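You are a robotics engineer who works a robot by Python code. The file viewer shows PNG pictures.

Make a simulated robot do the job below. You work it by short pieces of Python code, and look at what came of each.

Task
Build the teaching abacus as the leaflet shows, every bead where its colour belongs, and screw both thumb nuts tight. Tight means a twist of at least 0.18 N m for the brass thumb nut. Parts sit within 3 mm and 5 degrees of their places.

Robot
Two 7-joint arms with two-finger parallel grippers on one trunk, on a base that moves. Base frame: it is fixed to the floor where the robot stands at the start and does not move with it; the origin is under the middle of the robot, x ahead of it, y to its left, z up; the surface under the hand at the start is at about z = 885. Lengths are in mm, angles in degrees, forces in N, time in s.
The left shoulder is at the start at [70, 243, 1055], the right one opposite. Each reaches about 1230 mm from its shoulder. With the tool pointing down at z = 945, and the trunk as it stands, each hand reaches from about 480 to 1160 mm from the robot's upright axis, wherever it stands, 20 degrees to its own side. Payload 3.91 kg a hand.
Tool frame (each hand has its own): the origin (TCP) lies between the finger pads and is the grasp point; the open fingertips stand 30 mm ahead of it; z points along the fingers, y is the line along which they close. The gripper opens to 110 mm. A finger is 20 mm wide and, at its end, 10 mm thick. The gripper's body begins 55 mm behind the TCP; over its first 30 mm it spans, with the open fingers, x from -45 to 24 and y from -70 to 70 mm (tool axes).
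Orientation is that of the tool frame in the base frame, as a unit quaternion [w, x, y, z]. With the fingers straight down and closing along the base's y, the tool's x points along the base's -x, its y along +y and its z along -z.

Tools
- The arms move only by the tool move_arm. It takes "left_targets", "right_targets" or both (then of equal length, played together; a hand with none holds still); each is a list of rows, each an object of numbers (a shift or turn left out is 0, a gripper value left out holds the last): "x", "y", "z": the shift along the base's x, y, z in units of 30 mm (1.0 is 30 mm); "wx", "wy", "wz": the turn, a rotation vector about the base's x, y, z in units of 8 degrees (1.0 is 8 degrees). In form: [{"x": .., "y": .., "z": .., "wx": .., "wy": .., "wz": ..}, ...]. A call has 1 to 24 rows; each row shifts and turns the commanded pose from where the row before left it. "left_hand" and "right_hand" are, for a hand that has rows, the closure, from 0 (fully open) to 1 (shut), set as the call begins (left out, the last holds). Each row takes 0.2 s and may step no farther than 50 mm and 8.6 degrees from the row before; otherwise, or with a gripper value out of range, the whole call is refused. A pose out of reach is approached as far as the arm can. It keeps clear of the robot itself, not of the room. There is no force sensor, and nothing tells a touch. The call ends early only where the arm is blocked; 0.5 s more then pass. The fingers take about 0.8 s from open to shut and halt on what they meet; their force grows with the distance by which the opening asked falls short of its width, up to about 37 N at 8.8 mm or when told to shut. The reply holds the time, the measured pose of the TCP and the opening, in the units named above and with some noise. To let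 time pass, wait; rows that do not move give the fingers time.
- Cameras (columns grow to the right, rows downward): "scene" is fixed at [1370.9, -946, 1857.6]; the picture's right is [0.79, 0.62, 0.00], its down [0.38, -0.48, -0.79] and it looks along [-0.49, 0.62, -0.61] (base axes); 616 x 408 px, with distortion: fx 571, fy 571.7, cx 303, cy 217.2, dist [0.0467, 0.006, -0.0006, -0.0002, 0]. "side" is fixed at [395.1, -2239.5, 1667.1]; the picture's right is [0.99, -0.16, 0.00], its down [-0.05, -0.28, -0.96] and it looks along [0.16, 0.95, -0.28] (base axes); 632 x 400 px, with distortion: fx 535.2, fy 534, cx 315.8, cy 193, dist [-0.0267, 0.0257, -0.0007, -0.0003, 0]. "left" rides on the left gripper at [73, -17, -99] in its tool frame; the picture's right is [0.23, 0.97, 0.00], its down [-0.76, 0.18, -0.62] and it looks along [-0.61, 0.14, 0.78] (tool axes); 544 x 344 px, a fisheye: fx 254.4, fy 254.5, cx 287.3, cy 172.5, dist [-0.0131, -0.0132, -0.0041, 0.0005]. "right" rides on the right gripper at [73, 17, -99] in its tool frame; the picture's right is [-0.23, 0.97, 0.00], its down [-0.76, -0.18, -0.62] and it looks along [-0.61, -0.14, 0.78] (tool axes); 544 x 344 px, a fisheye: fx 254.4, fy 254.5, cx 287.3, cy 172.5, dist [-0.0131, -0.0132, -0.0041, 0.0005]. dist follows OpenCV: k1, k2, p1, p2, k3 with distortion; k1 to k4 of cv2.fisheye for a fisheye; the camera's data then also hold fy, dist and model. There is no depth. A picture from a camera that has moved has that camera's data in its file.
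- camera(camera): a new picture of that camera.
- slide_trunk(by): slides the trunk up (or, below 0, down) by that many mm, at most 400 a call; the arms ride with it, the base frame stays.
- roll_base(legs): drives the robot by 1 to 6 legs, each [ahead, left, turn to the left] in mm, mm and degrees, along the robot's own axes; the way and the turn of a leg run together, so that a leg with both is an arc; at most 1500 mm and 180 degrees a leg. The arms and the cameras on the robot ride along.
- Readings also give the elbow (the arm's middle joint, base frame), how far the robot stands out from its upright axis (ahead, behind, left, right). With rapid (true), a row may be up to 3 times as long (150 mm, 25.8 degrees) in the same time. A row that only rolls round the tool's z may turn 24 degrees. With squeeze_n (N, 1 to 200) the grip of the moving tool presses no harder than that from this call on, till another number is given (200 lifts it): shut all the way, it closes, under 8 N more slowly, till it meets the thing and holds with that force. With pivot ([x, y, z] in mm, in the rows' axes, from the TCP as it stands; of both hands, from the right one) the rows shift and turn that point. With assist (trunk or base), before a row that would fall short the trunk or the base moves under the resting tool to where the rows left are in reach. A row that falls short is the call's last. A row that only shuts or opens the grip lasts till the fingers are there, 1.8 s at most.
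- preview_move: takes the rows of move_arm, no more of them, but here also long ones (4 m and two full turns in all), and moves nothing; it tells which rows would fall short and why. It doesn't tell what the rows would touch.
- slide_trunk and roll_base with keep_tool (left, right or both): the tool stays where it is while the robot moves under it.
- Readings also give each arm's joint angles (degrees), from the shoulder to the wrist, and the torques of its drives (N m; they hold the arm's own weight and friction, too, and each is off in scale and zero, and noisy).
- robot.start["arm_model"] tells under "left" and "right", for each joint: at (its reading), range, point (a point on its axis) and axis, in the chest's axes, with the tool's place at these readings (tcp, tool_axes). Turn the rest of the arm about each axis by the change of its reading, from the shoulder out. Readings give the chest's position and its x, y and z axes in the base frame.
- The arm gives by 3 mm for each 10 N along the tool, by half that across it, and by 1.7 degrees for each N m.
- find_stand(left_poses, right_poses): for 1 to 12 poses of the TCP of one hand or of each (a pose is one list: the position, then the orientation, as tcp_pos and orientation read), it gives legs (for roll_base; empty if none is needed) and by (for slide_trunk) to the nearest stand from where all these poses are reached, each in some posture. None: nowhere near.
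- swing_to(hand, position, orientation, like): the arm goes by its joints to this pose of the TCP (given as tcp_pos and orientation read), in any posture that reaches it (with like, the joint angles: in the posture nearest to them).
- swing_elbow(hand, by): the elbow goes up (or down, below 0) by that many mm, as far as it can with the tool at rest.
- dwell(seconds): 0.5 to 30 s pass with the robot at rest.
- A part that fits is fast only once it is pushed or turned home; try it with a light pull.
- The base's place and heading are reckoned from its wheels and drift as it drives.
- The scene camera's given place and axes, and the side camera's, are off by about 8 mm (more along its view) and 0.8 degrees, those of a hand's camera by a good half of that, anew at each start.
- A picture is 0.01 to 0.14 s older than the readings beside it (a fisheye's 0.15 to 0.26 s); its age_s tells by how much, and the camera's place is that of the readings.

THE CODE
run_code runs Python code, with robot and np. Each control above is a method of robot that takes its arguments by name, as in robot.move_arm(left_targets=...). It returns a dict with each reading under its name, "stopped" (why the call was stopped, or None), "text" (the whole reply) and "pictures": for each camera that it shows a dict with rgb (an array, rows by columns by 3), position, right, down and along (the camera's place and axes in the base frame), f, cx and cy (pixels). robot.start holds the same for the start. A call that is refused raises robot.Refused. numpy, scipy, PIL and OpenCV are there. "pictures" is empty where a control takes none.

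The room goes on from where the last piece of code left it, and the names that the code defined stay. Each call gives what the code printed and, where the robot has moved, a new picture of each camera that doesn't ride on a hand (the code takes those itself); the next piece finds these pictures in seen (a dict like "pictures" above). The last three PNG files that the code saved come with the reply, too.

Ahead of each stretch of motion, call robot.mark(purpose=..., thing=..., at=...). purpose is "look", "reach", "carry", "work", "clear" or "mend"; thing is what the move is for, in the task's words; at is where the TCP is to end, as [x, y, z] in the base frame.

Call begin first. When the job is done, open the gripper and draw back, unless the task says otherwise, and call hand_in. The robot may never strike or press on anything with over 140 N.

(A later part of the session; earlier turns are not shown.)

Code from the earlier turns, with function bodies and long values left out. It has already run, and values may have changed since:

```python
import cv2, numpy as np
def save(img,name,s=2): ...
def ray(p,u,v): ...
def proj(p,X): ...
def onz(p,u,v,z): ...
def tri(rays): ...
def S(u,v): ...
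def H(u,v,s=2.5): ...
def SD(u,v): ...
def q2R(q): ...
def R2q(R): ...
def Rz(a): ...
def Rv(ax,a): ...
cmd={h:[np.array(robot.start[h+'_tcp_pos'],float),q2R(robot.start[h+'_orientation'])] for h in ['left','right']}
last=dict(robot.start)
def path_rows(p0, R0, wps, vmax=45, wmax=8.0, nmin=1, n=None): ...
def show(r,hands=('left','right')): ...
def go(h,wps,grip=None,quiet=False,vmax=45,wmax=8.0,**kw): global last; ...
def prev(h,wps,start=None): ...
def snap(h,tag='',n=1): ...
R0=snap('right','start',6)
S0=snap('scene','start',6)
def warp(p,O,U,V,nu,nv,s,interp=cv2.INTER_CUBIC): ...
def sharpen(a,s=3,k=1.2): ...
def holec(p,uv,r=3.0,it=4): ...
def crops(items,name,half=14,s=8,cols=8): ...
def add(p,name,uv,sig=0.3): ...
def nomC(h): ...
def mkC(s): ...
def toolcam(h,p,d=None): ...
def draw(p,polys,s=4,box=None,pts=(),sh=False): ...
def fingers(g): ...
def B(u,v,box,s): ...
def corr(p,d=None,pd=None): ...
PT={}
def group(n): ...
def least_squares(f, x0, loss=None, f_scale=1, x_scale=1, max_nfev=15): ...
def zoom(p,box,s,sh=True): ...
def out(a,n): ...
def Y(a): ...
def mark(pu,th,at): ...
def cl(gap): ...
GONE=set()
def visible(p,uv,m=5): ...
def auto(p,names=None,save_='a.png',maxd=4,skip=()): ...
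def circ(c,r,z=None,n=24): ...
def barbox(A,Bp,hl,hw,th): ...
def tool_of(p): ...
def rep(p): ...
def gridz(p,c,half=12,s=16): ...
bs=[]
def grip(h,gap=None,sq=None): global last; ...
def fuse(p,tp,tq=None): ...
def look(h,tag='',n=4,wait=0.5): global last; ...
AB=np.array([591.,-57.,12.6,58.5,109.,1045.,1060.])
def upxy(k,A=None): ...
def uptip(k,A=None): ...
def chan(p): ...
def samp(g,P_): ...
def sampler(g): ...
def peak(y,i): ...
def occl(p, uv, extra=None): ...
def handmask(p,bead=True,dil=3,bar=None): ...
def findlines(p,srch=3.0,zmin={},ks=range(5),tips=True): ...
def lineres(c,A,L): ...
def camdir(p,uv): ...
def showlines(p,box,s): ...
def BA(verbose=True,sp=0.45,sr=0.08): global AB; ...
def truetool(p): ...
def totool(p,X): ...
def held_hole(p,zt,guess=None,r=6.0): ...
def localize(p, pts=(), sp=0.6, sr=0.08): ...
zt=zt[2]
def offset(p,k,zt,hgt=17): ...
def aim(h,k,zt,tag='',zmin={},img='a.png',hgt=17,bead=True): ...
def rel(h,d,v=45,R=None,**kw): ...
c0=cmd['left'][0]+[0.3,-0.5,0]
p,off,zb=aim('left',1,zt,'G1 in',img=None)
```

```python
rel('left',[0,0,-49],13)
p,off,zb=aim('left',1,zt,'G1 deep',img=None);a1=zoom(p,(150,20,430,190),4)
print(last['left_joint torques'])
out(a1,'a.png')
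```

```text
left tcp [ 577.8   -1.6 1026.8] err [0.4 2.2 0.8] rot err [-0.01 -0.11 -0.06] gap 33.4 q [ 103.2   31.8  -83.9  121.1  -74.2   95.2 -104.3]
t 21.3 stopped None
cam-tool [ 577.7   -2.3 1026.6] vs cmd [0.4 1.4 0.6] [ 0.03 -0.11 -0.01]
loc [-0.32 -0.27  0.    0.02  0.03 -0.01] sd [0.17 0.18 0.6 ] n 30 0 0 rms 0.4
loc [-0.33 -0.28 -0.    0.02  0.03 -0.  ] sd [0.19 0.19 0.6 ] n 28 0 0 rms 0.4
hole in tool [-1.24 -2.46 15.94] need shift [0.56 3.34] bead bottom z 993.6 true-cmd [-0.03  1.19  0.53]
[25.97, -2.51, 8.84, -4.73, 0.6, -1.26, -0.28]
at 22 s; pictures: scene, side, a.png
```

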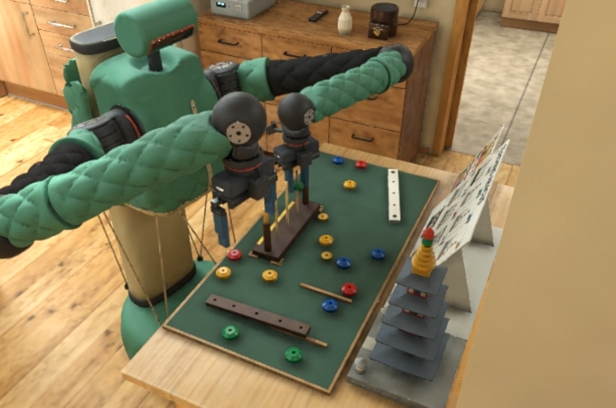

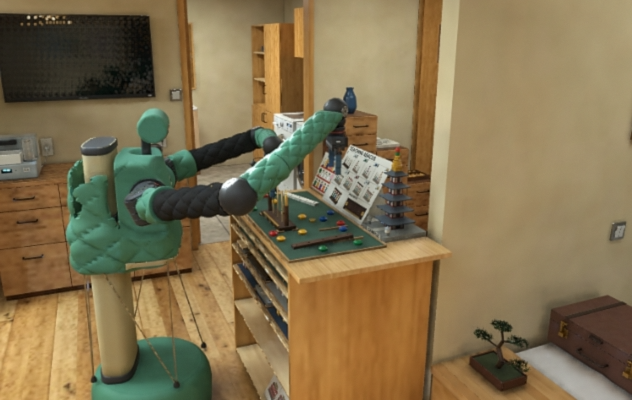

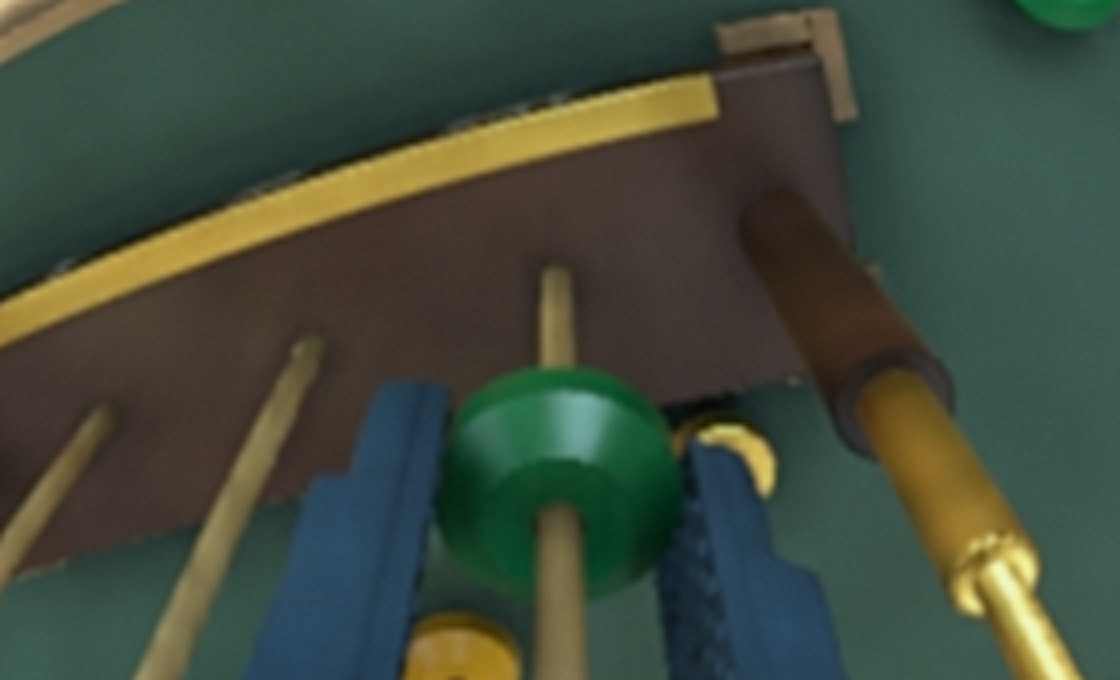

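```python
b=PT['grn1'];c0=cmd['left'][0].copy()
wp=[(c0+[0,0,78],None,40),([b[0]+15,b[1]-20,1108],None),([b[0],b[1],1060],None),([b[0],b[1],975],None)]
prev('left',wp+[([b[0],b[1],924],None)])
mark('clear','green bead',c0+[0,0,78])
grip('left',47)
pp=look('left','G1 released',wait=0.5);out(zoom(pp,(150,20,430,190),4),'a.png')
```

```text
every row is in reach
left tcp [ 578.    -1.4 1027. ] err [0.6 2.4 1. ] rot err [ 0.    0.   -0.06] gap 47.6 q [ 103.2   31.8  -83.9  121.   -74.1   95.3 -104.4]
t 22.6 stopped None
cam-tool [ 578.    -2.1 1026.9] vs cmd [0.7 1.6 0.9] [ 0.07 -0.02 -0.01]
at 23 s; pictures: scene, side, a.png
```

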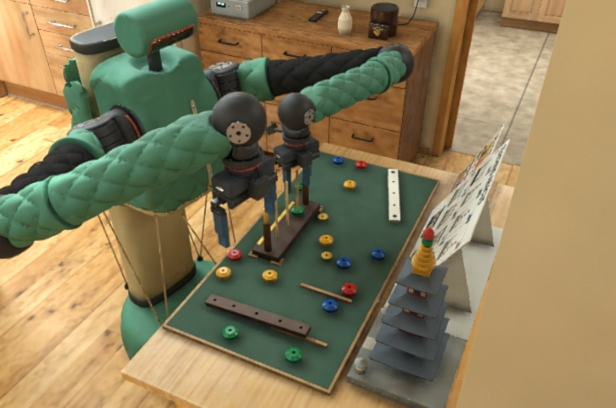

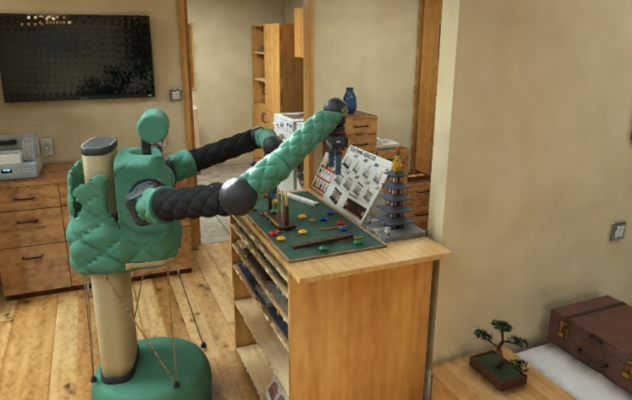

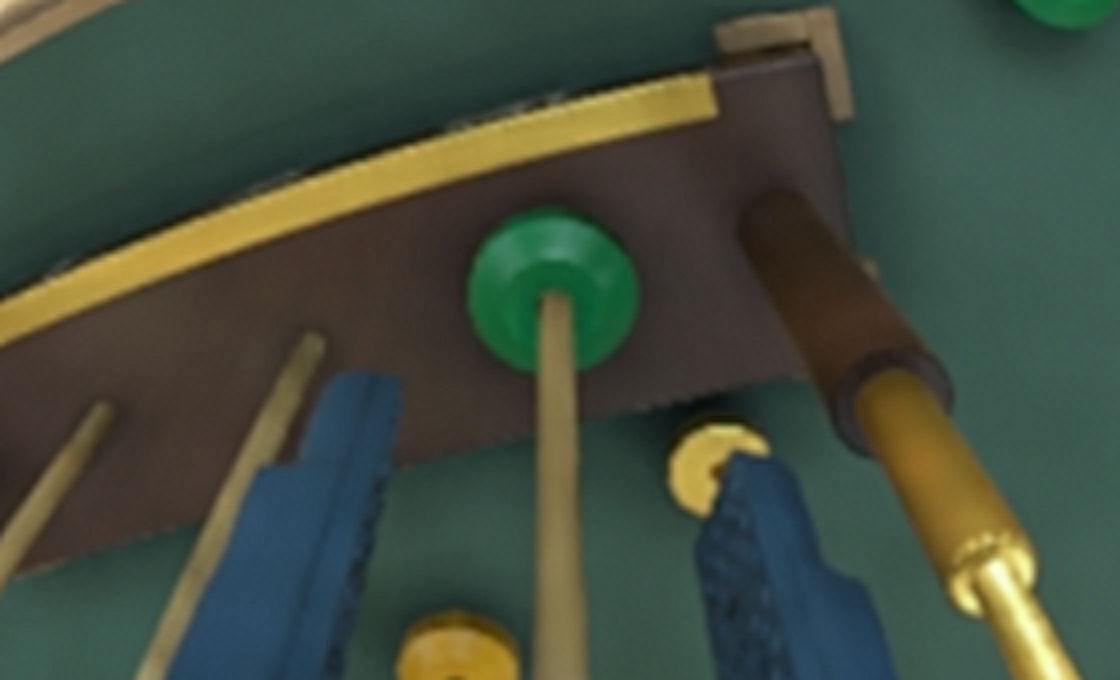

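```python
mark('reach','green bead',[b[0],b[1],925])
go('left',[(c0+[0,0,80],None,40),([b[0]+12,b[1]-16,1104],None),([b[0],b[1],1060],None),([b[0],b[1],958],None,36)],grip=cl(52))
def locate(h,n,z=None,img='a.png',rr=3.5,others=True):
    p=look(h,n+' hover');handmask(p,False,1);c=corr(p);uv=proj(c,PT[n])[0];D=np.linalg.norm(PT[n]-c['position'])
    q=holec(p,uv,rr/D*254*1.6,2);q=holec(p,q,rr/D*254);add(p,n,q,0.25)
    if others:
        auto(p,[m for m in PT if m!=n and not occl(p,proj(c,PT[m])[0])],save_=None)
    z=PT[n][2] if z is None else z
    X=onz(c,*q,z);print(n,'model',PT[n].round(1),'seen',X.round(1),'in tool',totool(p,X).round(1))
    if img:
        a=draw(c,[],3,(40,0,544,230),pts=[PT[m] for m in PT if m not in GONE]);cv2.circle(a,tuple(int(x) for x in np.round((q-[40,0]+.5)*3-.5)),5,(255,0,255),1);out(a,img)
    return p,X
p,X=locate('left','grn1')
```

```text
left tcp [496.  114.4 959.7] err [-1.1  1.1  1.7] rot err [ 0.23 -0.03  0.05] gap 52.4 q [  98.8   47.   -84.9  137.7  -77.9   93.4 -103.8]
t 25.7 stopped None
cam-tool [497.2 113.4 958.3] vs cmd [0.1 0.1 0.3] [ 0.17 -0.07  0.05]
grn1 model [497.1 113.3 908.9] seen [498.6 112.6 908.9] in tool [-1.5 -0.6 49.4]
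at 26 s; pictures: scene, side, a.png
```

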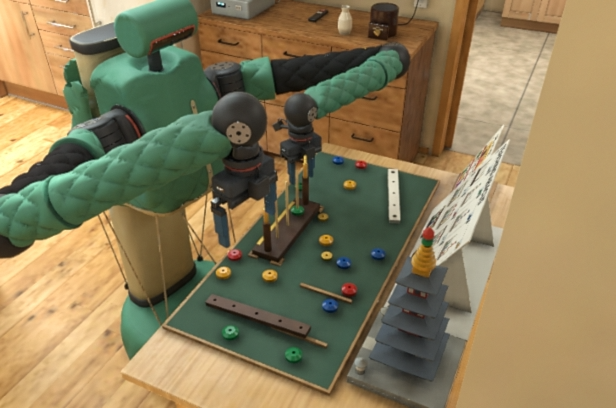

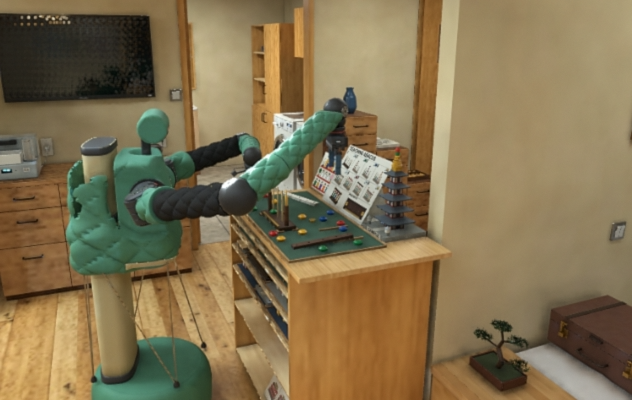

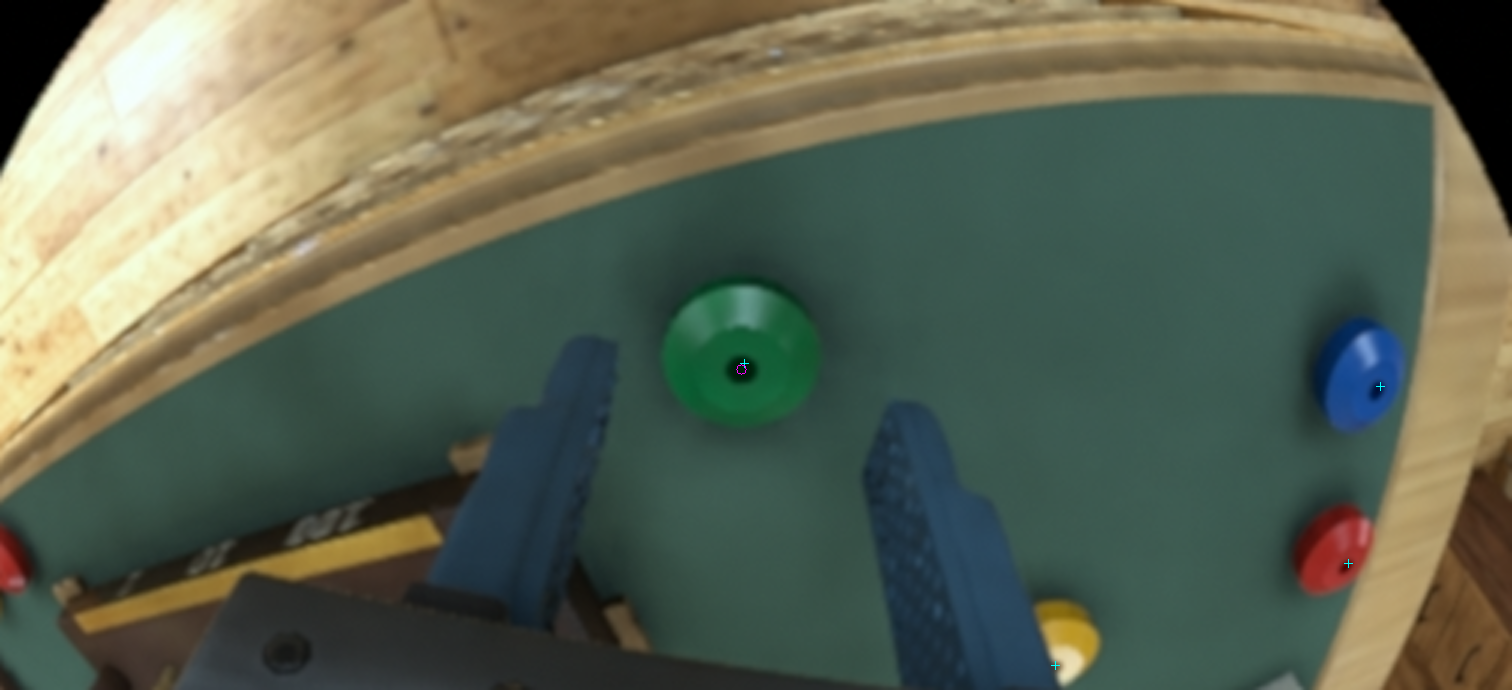

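```python
YC={'left':0.8,'right':0.0}
HELD={}
def pick(h,n,p,X,ztcp=924.8,sq=15,x_in=0.0):
    t,R=truetool(p);d=totool(p,X);sh=R.apply([d[0]-x_in,d[1]-YC[h],0])
    c=cmd[h][0]+[sh[0],sh[1],0];c[2]=ztcp-0.6
    go(h,[(c+[0,0,8],None,28),(c,None,10)],quiet=True)
    grip(h,None,sq)
    q=look(h,n+' closed',wait=0);handmask(q,True,1);cq=corr(q)
    auto(q,[m for m in PT if m!=n and not occl(q,proj(cq,PT[m])[0])],save_=None);localize(q,sp=0.5)
    t,R=truetool(q);zt=t[2]-X[2];GONE.add(n);HELD[h]=zt
    print('bead top in tool z',round(zt,2),held_hole(q,zt));return q,zt
q,zt=pick('left','grn1',p,X)
out(zoom(q,(190,90,390,200),4),'b.png')
```

```text
left tcp [498.  111.7 925.4] err [-0.2  0.1  1.2] rot err [0.24 0.08 0.05] gap 32.7 q [  95.9   46.9  -86.5  138.1  -82.    92.3 -103.6]
t 28.6 stopped None
cam-tool [498.  111.7 925.3] vs cmd [-0.2  0.1  1.1] [ 0.21 -0.01  0.05]
loc [-0.61  0.27  0.03  0.02  0.03  0.06] sd [0.34 0.45 0.37] n 0 0 1 rms 0.52
bead top in tool z 16.39 (array([ 0.78135886,  0.49913232, 16.39184598]), array([289.29742556, 147.79372502]))
at 29 s; pictures: scene, side, b.png
```

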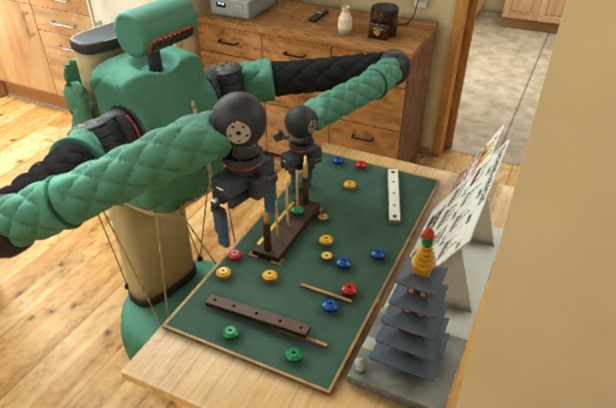

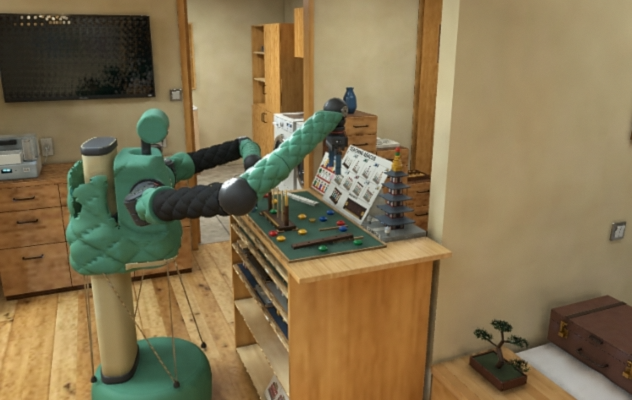

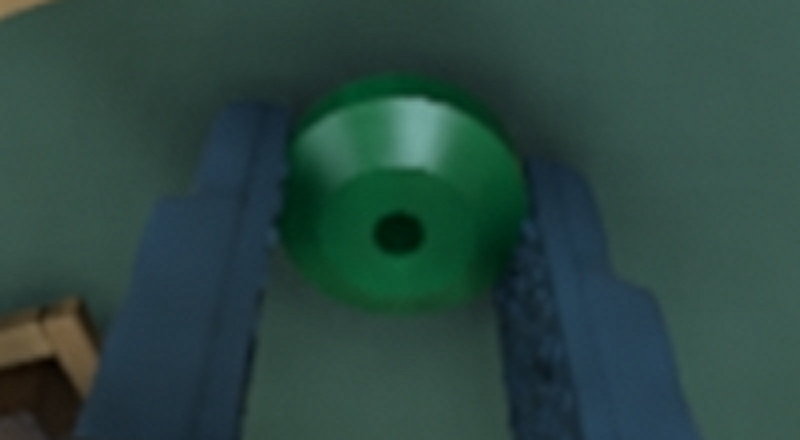

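```python
ERR={'left':np.array([0.3,1.0,1.0]),'right':np.zeros(3)}
YAW={'left':-15,'right':41}
ZTIP=lambda: AB[5]+3
def target(h,k,Xh,gap=4.0,R=None):
    R=Y(YAW[h]) if R is None else R
    return np.array([*upxy(k),ZTIP()+gap])-R.apply(Xh+[0,0,17])-ERR[h]
Xh,_=held_hole(q,zt);T=target('left',1,Xh);c0=cmd['left'][0].copy()
mark('carry','green bead',[T[0],T[1],1026])
go('left',[(c0+[0,0,40],None),([c0[0]+4,c0[1]-6,1085],None),([c0[0]+25,c0[1]-35,1116],None),([T[0],T[1],1116],None),(T,None,16)])
ZMIN={1:935}
p,off,zb=aim('left',1,zt,'G2 low',ZMIN)
```

```text
left tcp [ 577.7   -1.1 1089.4] err [-1.1  2.5  2.6] rot err [0.24 0.08 0.05] gap 32.5 q [ 106.5   31.3  -80.9  118.4  -69.5   98.4 -105.3]
t 31.9 stopped None
cam-tool [ 578.    -1.5 1088.6] vs cmd [-0.9  2.1  1.8] [0.25 0.04 0.02]
loc [ 0.02 -0.2  -0.31  0.05 -0.04 -0.02] sd [0.21 0.23 0.29] n 48 3 0 rms 0.69
loc [ 0.02 -0.2  -0.31  0.05 -0.04 -0.02] sd [0.21 0.23 0.29] n 48 3 0 rms 0.67
hole in tool [ 0.79  0.46 16.39] need shift [ 1.12 -1.12] bead bottom z 1054.9 true-cmd [-0.81  2.    1.54]
at 32 s; pictures: scene, side, a.png
```

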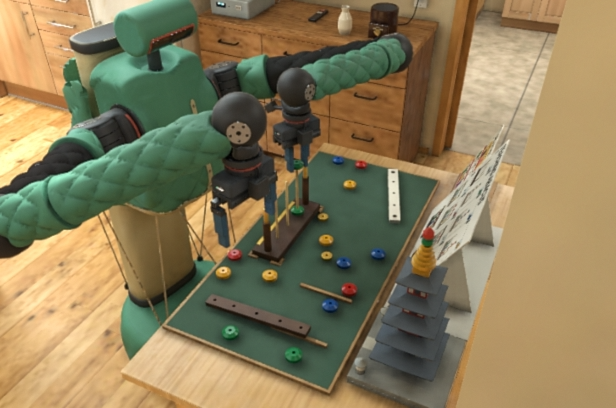

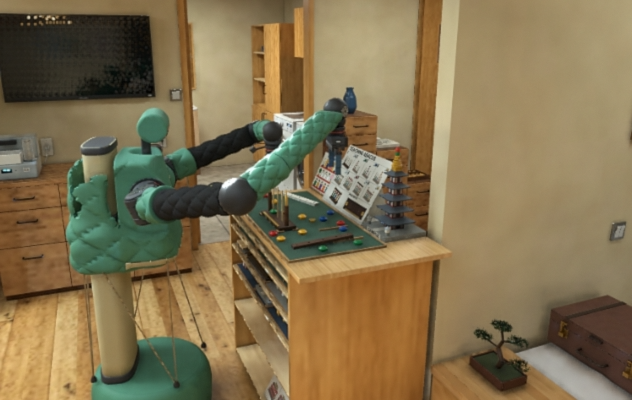

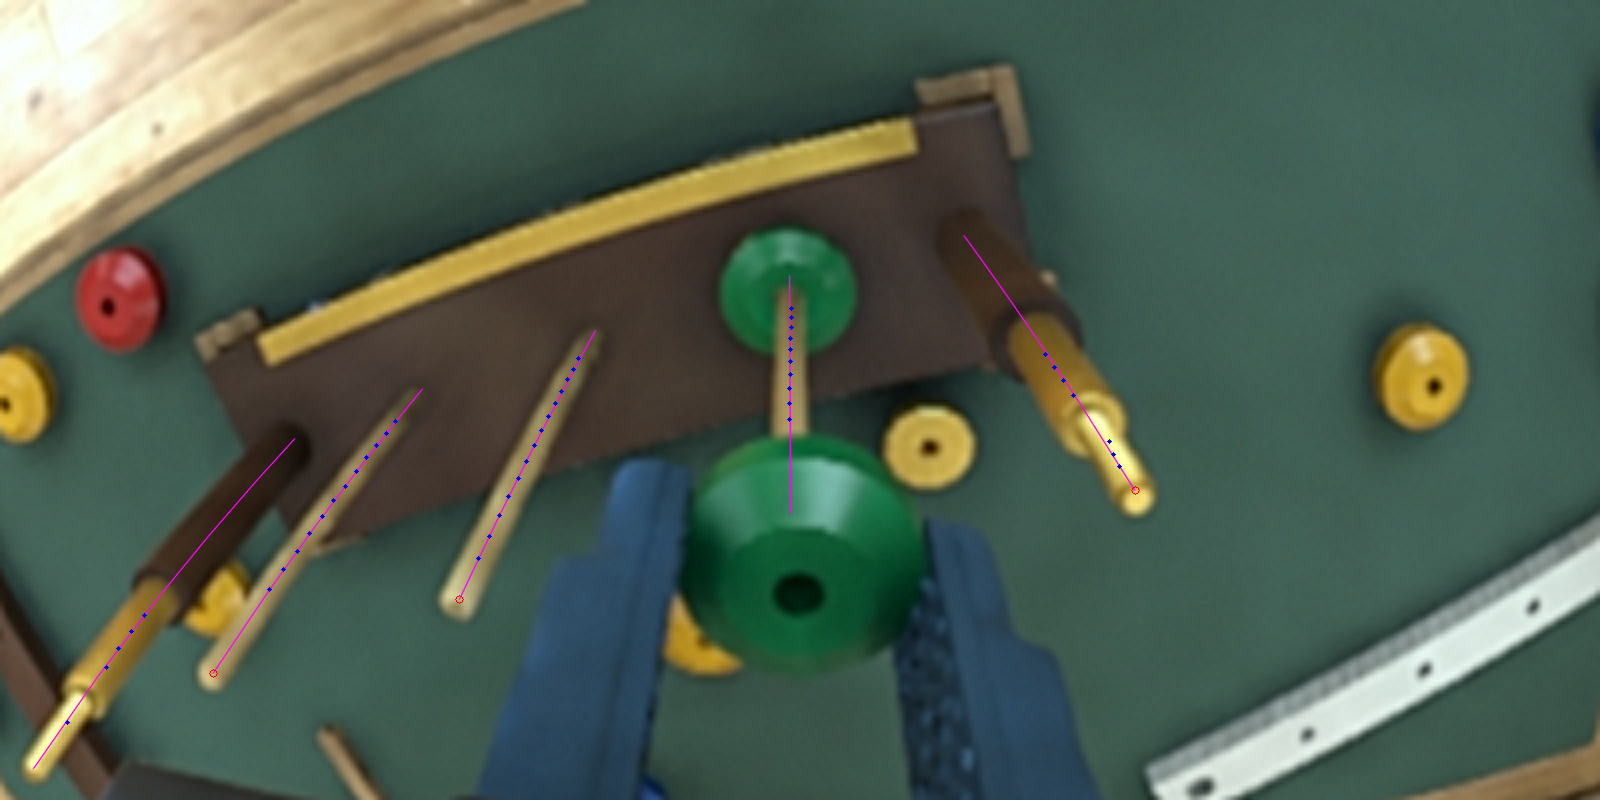

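```python
def thread(h,k,zt,p,off,zb,zmin,gain=0.9):
    Xh0,_=held_hole(p,zt);t0,_=truetool(p);c0=cmd[h][0]+[off[0]*gain,off[1]*gain,0];dz=zb-(ZTIP()-9)
    go(h,[(c0+[0,0,-1.5],None,5),(c0+[0,0,-dz],None,3.3)],quiet=True)
    q,off,zb2=aim(h,k,zt,'in',zmin,img=None);Xh1,_=held_hole(q,zt);t1,_=truetool(q)
    lag=dz-(t0[2]-t1[2]);mv=np.linalg.norm(Xh1-Xh0);ok=lag<1.6 and mv<0.5
    print('lag',round(lag,2),'moved in fingers',round(mv,2),'OK' if ok else 'NOT OK')
    out(zoom(q,(200,60,380,200),6),'b.png');return ok,q,off
def lower_release(h,zend=1026,gap=47):
    c=cmd[h][0].copy();c[2]=zend;go(h,[(c,None,17)],quiet=True);mark('clear','bead',c+[0,0,80]);grip(h,gap)
ok,q,off=thread('left',1,zt,p,off,zb,ZMIN)
if ok:
    lower_release('left');pp=look('left','G2 rel',wait=0);out(zoom(pp,(150,20,430,190),4),'a.png')
```

```text
cam-tool [ 579.7   -3.4 1074.2] vs cmd [-0.2  1.2  1. ] [0.27 0.   0.03]
loc [-0.5   0.32  0.72  0.02  0.1  -0.03] sd [0.2  0.22 0.27] n 44 3 0 rms 0.51
loc [-0.51  0.32  0.69  0.02  0.09 -0.03] sd [0.2  0.22 0.27] n 44 3 0 rms 0.51
hole in tool [ 1.07  0.9  16.39] need shift [ 0.36 -0.11] bead bottom z 1041.4 true-cmd [-0.85  1.51  1.52]
lag -0.02 moved in fingers 0.52 NOT OK
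at 34 s; pictures: scene, side, b.png
```

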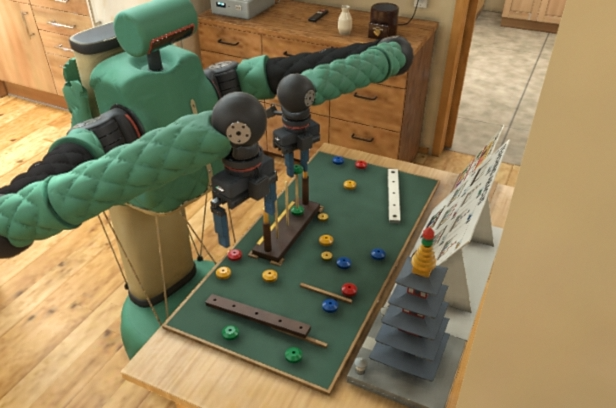

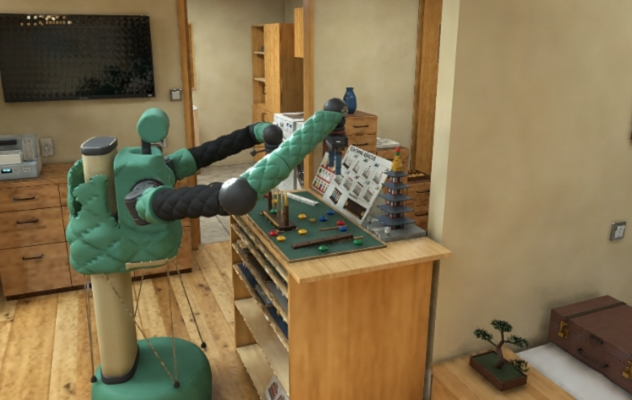

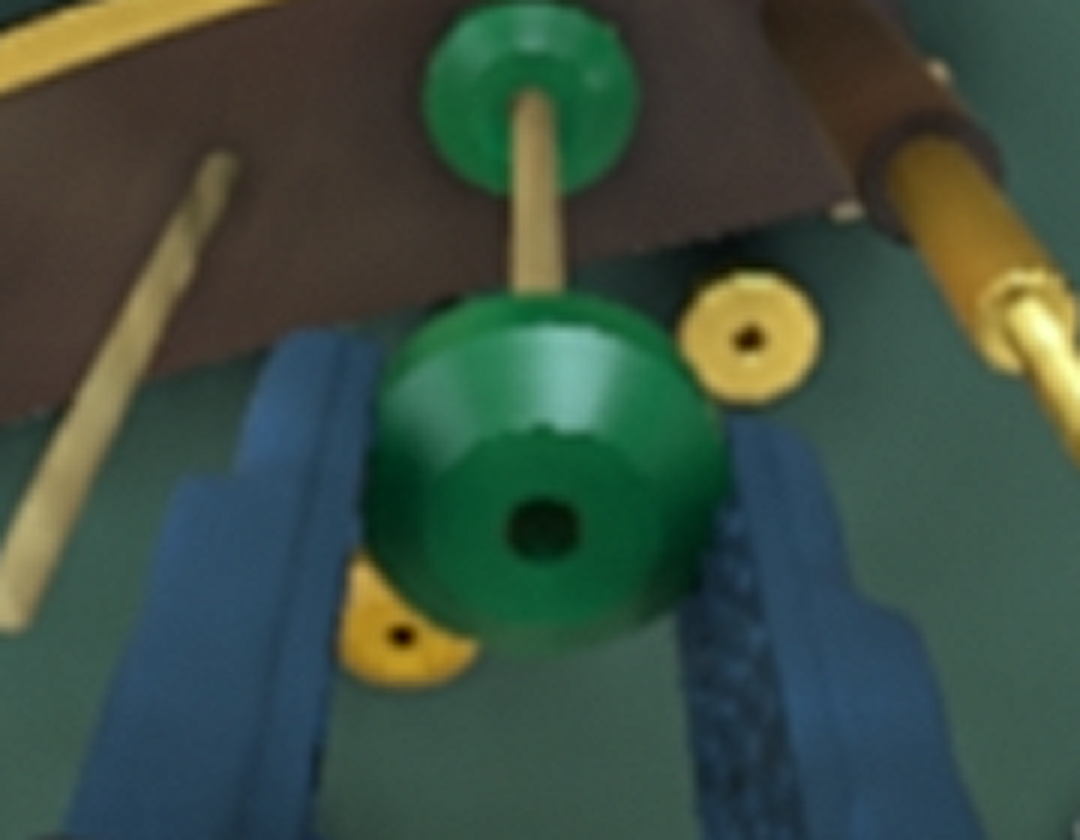

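```python
lower_release('left');pp=look('left','G2 rel',wait=0);out(zoom(pp,(150,20,430,190),4),'a.png')
print('rim outer top corner',tri([ray(corr(R0),*B(935-768,258,bs[2],16)),ray(corr(S0),*B(1350-1152,226,bs[3],16))]))
def topview(p,z,x0=440,x1=1000,y0=-500,y1=450,s=1.6):
    # picture's right = -y, down = -x
    return warp(corr(p),[x1,y1,z],[0,-1,0],[-1,0,0],y1-y0,x1-x0,s)
S2=snap('scene','t35',6)
a=topview(S2,893).copy()
for x in range(450,1000,50):
    cv2.putText(a,str(x),(2,int((1000-x)*1.6)),0,0.45,(255,255,255),1);cv2.line(a,(30,int((1000-x)*1.6)),(45,int((1000-x)*1.6)),(255,255,255))
for y in range(-450,450,50): cv2.putText(a,str(y),(int((450-y)*1.6)-12,885),0,0.45,(255,255,255),1);cv2.line(a,(int((450-y)*1.6),860),(int((450-y)*1.6),872),(255,255,255))
for n in PT:
    if n not in GONE: cv2.putText(a,n,(int((450-PT[n][1])*1.6),int((1000-PT[n][0])*1.6)),0,0.45,(255,0,255),1);cv2.circle(a,(int((450-PT[n][1])*1.6),int((1000-PT[n][0])*1.6)),2,(255,0,255),-1)
out(a,'b.png')
for n in PT: print(n,PT[n].round(1),end='; ')
```

```text
left tcp [ 580.    -2.1 1027.2] err [0.1 2.5 1.2] rot err [ 0.11 -0.01  0.05] gap 46.8 q [ 103.2   31.8  -83.9  120.9  -74.2   95.3 -104.6]
t 36.1 stopped None
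cam-tool [ 579.4   -3.  1026.5] vs cmd [-0.5  1.6  0.5] [ 0.16 -0.03  0.01]
rim outer top corner (array([ 977.31420052, -389.7127576 ,  890.3909325 ]), [0.00692385992911556, 0.0069238599293240935])
b0 [ 632.4 -362.6  903.6]; b1 [ 681.  -350.6  906.1]; b2 [ 737.2 -337.5  908.7]; b3 [ 793.8 -323.5  911.6]; b4 [ 842.4 -311.9  914.1]; blue2 [786.5 -75.8 908.9]; blue3 [834.    4.4 908.9]; blue4 [ 845.7 -211.2  908.9]; blueL [497.3 296.  908.9]; grn2 [857.2 -53.5 908.9]; grn3 [ 725.7 -407.7  908.9]; grn4 [ 869.7 -368.9  908.9]; nut1 [634.8  38.8 902.4]; nut2 [738.  -81.3 902.4]; red2 [ 849.9 -143.   908.9]; red3 [ 557.1 -221.7  908.9]; redL [566.4 319.8 908.9]; w0 [666.7 341.1 902.8]; w1 [694.2 299.5 902.8]; w2 [726.  250.8 902.8]; w3 [757.8 202.2 902.8]; w4 [785.1 160.  902.8]; yel2 [700.4 -34.6 908.9]; yel3 [ 581.4 -285.4  908.9]; yel4 [ 674.7 -223.3  908.9]; yelL [602.6 209.  908.9]; grn1 [497.1 113.3 908.9];
at 36 s; pictures: scene, side, a.png, b.png
```

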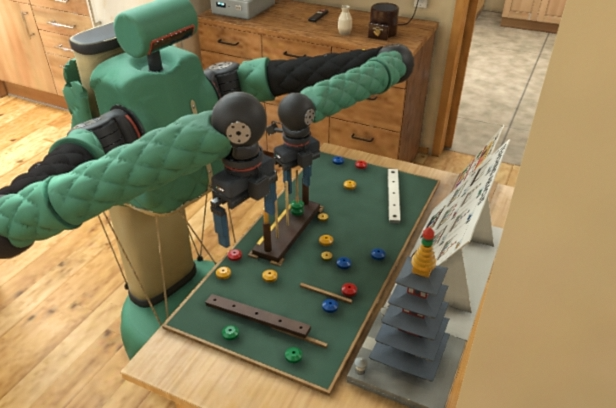

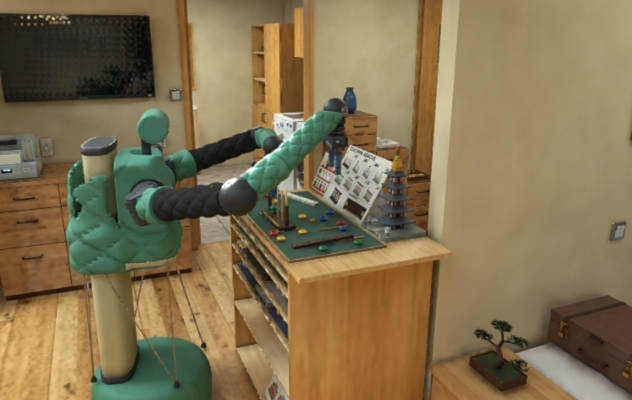

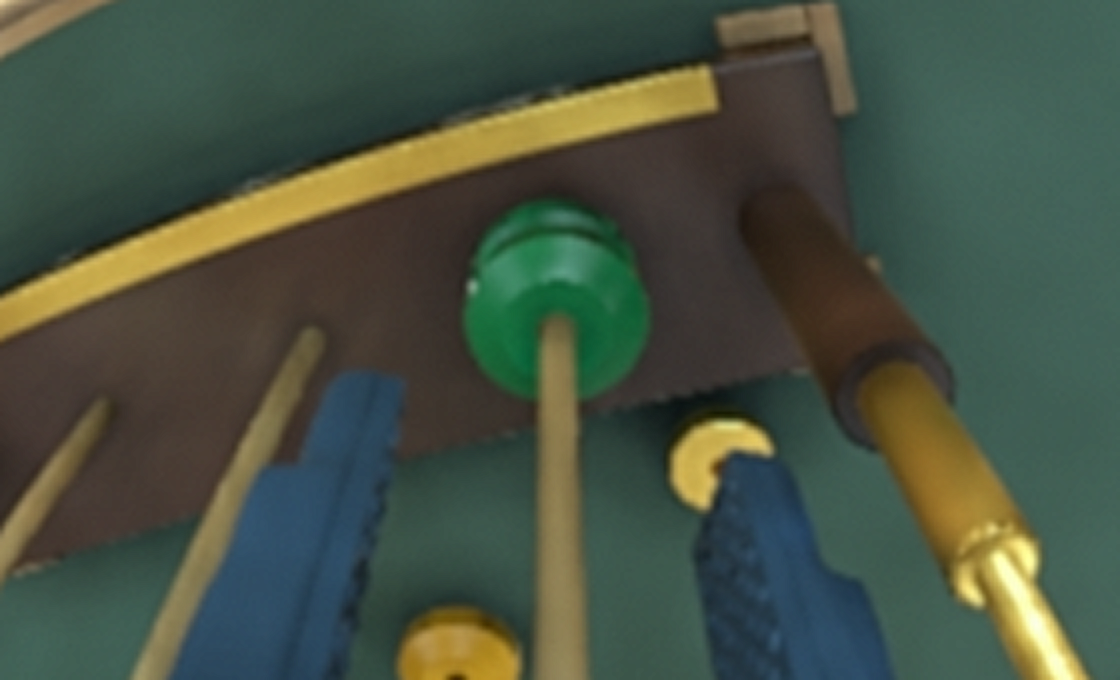

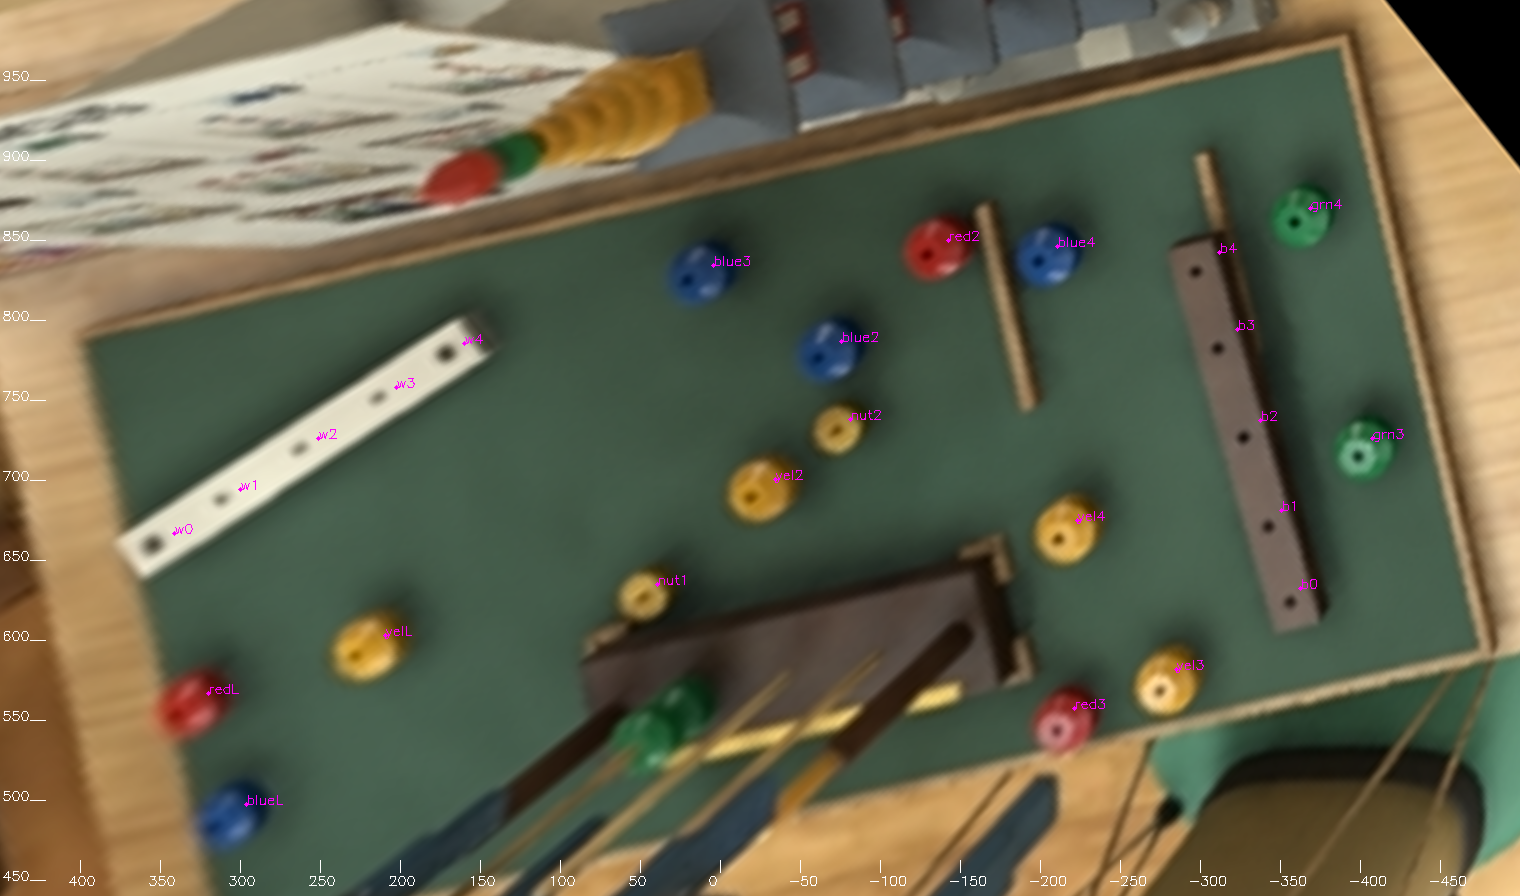

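```python
g3=PT['grn3'];g4=PT['grn4']
for yw in(41,20,0):
    prev('right',[([g3[0],g3[1],1000],Y(yw)),([g3[0],g3[1],924],None),([g3[0],g3[1],1000],None),([g4[0],g4[1],1000],None),([g4[0],g4[1],924],None)])
b=PT['blueL'];prev('left',[([580,-4,1106],None),([b[0],b[1],1060],None),([b[0],b[1],924],None)])
print(last['text'])
```

```text
right hand would fall short: row 1, 2, 3, 4, 5 (row 1: joint 7 at its end (1 is at the shoulder); short by 30.0 mm and 5.0 degrees; another posture of the arm reaches the last pose; with assist the robot looks for a place from which the rows are in reach)
every row is in reach
every row is in reach
every row is in reach
t: 36.1
left_tcp_pos: [580.0, -2.1, 1027.2]
left_orientation: [0.0, 0.13, 0.991, 0.001]
left_finger_gap: 46.8
left_joint angles: [103.2, 31.8, -83.9, 120.9, -74.2, 95.3, -104.6]
left_joint torques: [26.33, -2.42, 8.33, -4.64, 0.5, -1.11, -0.32]
left_elbow: [535.9, 496.4, 1168.7]
right_tcp_pos: [769.5, -375.0, 1224.2]
right_orientation: [0.0, 0.0, 1.0, 0.0]
right_finger_gap: 109.9
right_joint angles: [112.2, 51.9, -81.3, 89.7, -75.5, 115.5, -137.8]
right_joint torques: [39.02, -13.68, 17.87, -4.48, 0.22, -0.02, 0.55]
right_elbow: [403.7, -647.2, 1197.7]
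left joints allow a turn about the tool's z of: [70.0, -320.0]
trunk travel left (down, up): [-500.0, 440.0]
robot x, y, heading: [-0.7, 1.3, 0.0]
stands out: [838.0, 270.0, 573.0, 736.0]
chest position: [8.9, -2.3, 1053.1]
chest axes: [[1.0, 0.0, -0.0096], [0.0, 1.0, 0.002], [0.0096, -0.002, 1.0]]
at 36 s; pictures: scene, side
```

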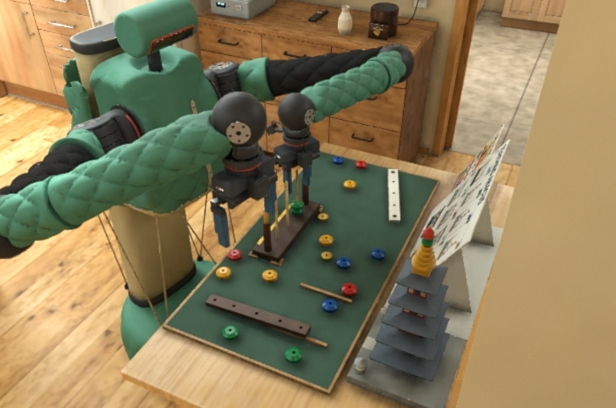

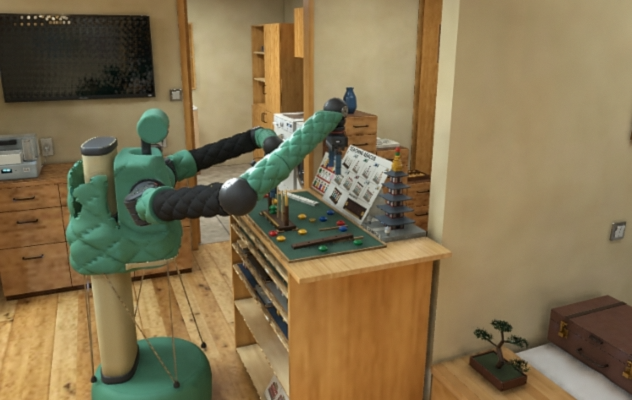

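```python
def go2(wl,wr,gl=None,gr=None,quiet=False,**kw):
    global last
    rl,pl,Rl_=path_rows(*cmd['left'],wl);rr,pr,Rr_=path_rows(*cmd['right'],wr)
    n=max(len(rl),len(rr));rl+=[dict(x=0)]*(n-len(rl));rr+=[dict(x=0)]*(n-len(rr))
    while rl:
        a=dict(left_targets=rl[:24],right_targets=rr[:24]);rl=rl[24:];rr=rr[24:]
        if gl is not None: a['left_hand']=float(gl)
        if gr is not None: a['right_hand']=float(gr)
        r=robot.move_arm(**a,**kw);last=r
        if r['stopped']:
            print('STOPPED',r['text'])
            for h in cmd: cmd[h]=[np.array(r[h+'_tcp_pos'],float),q2R(r[h+'_orientation'])]
            return r
    cmd['left']=[pl,Rl_];cmd['right']=[pr,Rr_]
    if not quiet: show(r)
    return r
c0=cmd['left'][0].copy();b=PT['blueL']
mark('reach','green bead',[g3[0],g3[1],924])
go2([(c0+[0,0,85],None,43),([b[0]+25,b[1]-95,1105],None),([b[0],b[1],1020],None),([b[0],b[1],965],None,28)],[([g3[0],g3[1],1020],Y(10),30)],gl=cl(52),gr=cl(54))
p=look('right','g3 high');handmask(p,False,1);c=corr(p)
auto(p,[m for m in PT if not occl(p,proj(c,PT[m])[0])],save_='b.png');out(draw(c,[],3,(40,0,544,230),pts=[PT[m] for m in PT if m not in GONE]),'a.png')
pl,Xl=locate('left','blueL',img='c.png')
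```

```text
left tcp [497.5 296.1 968.4] err [0.2 0.1 3.4] rot err [0.24 0.08 0.05] gap 51.9 q [  96.4   71.1  -81.2  138.9  -77.8   98.1 -126.2]
right tcp [ 725.  -407.8 1021.3] err [-0.7 -0.1  1.3] rot err [0.23 0.02 0.1 ] gap 53.4 q [ 106.8   64.2  -93.3  106.   -79.8   98.8 -147.6]
t 39.6 stopped None
cam-tool [ 724.6 -407.9 1021.2] vs cmd [-1.1 -0.2  1.2] [ 0.19 -0.07  0.03]
cam-tool [497.6 295.8 966.9] vs cmd [ 0.3 -0.2  1.9] [0.12 0.02 0.04]
blueL model [497.3 296.  908.9] seen [498.3 295.  908.9] in tool [-0.9 -0.7 58. ]
at 41 s; pictures: scene, side, b.png, a.png, c.png
```

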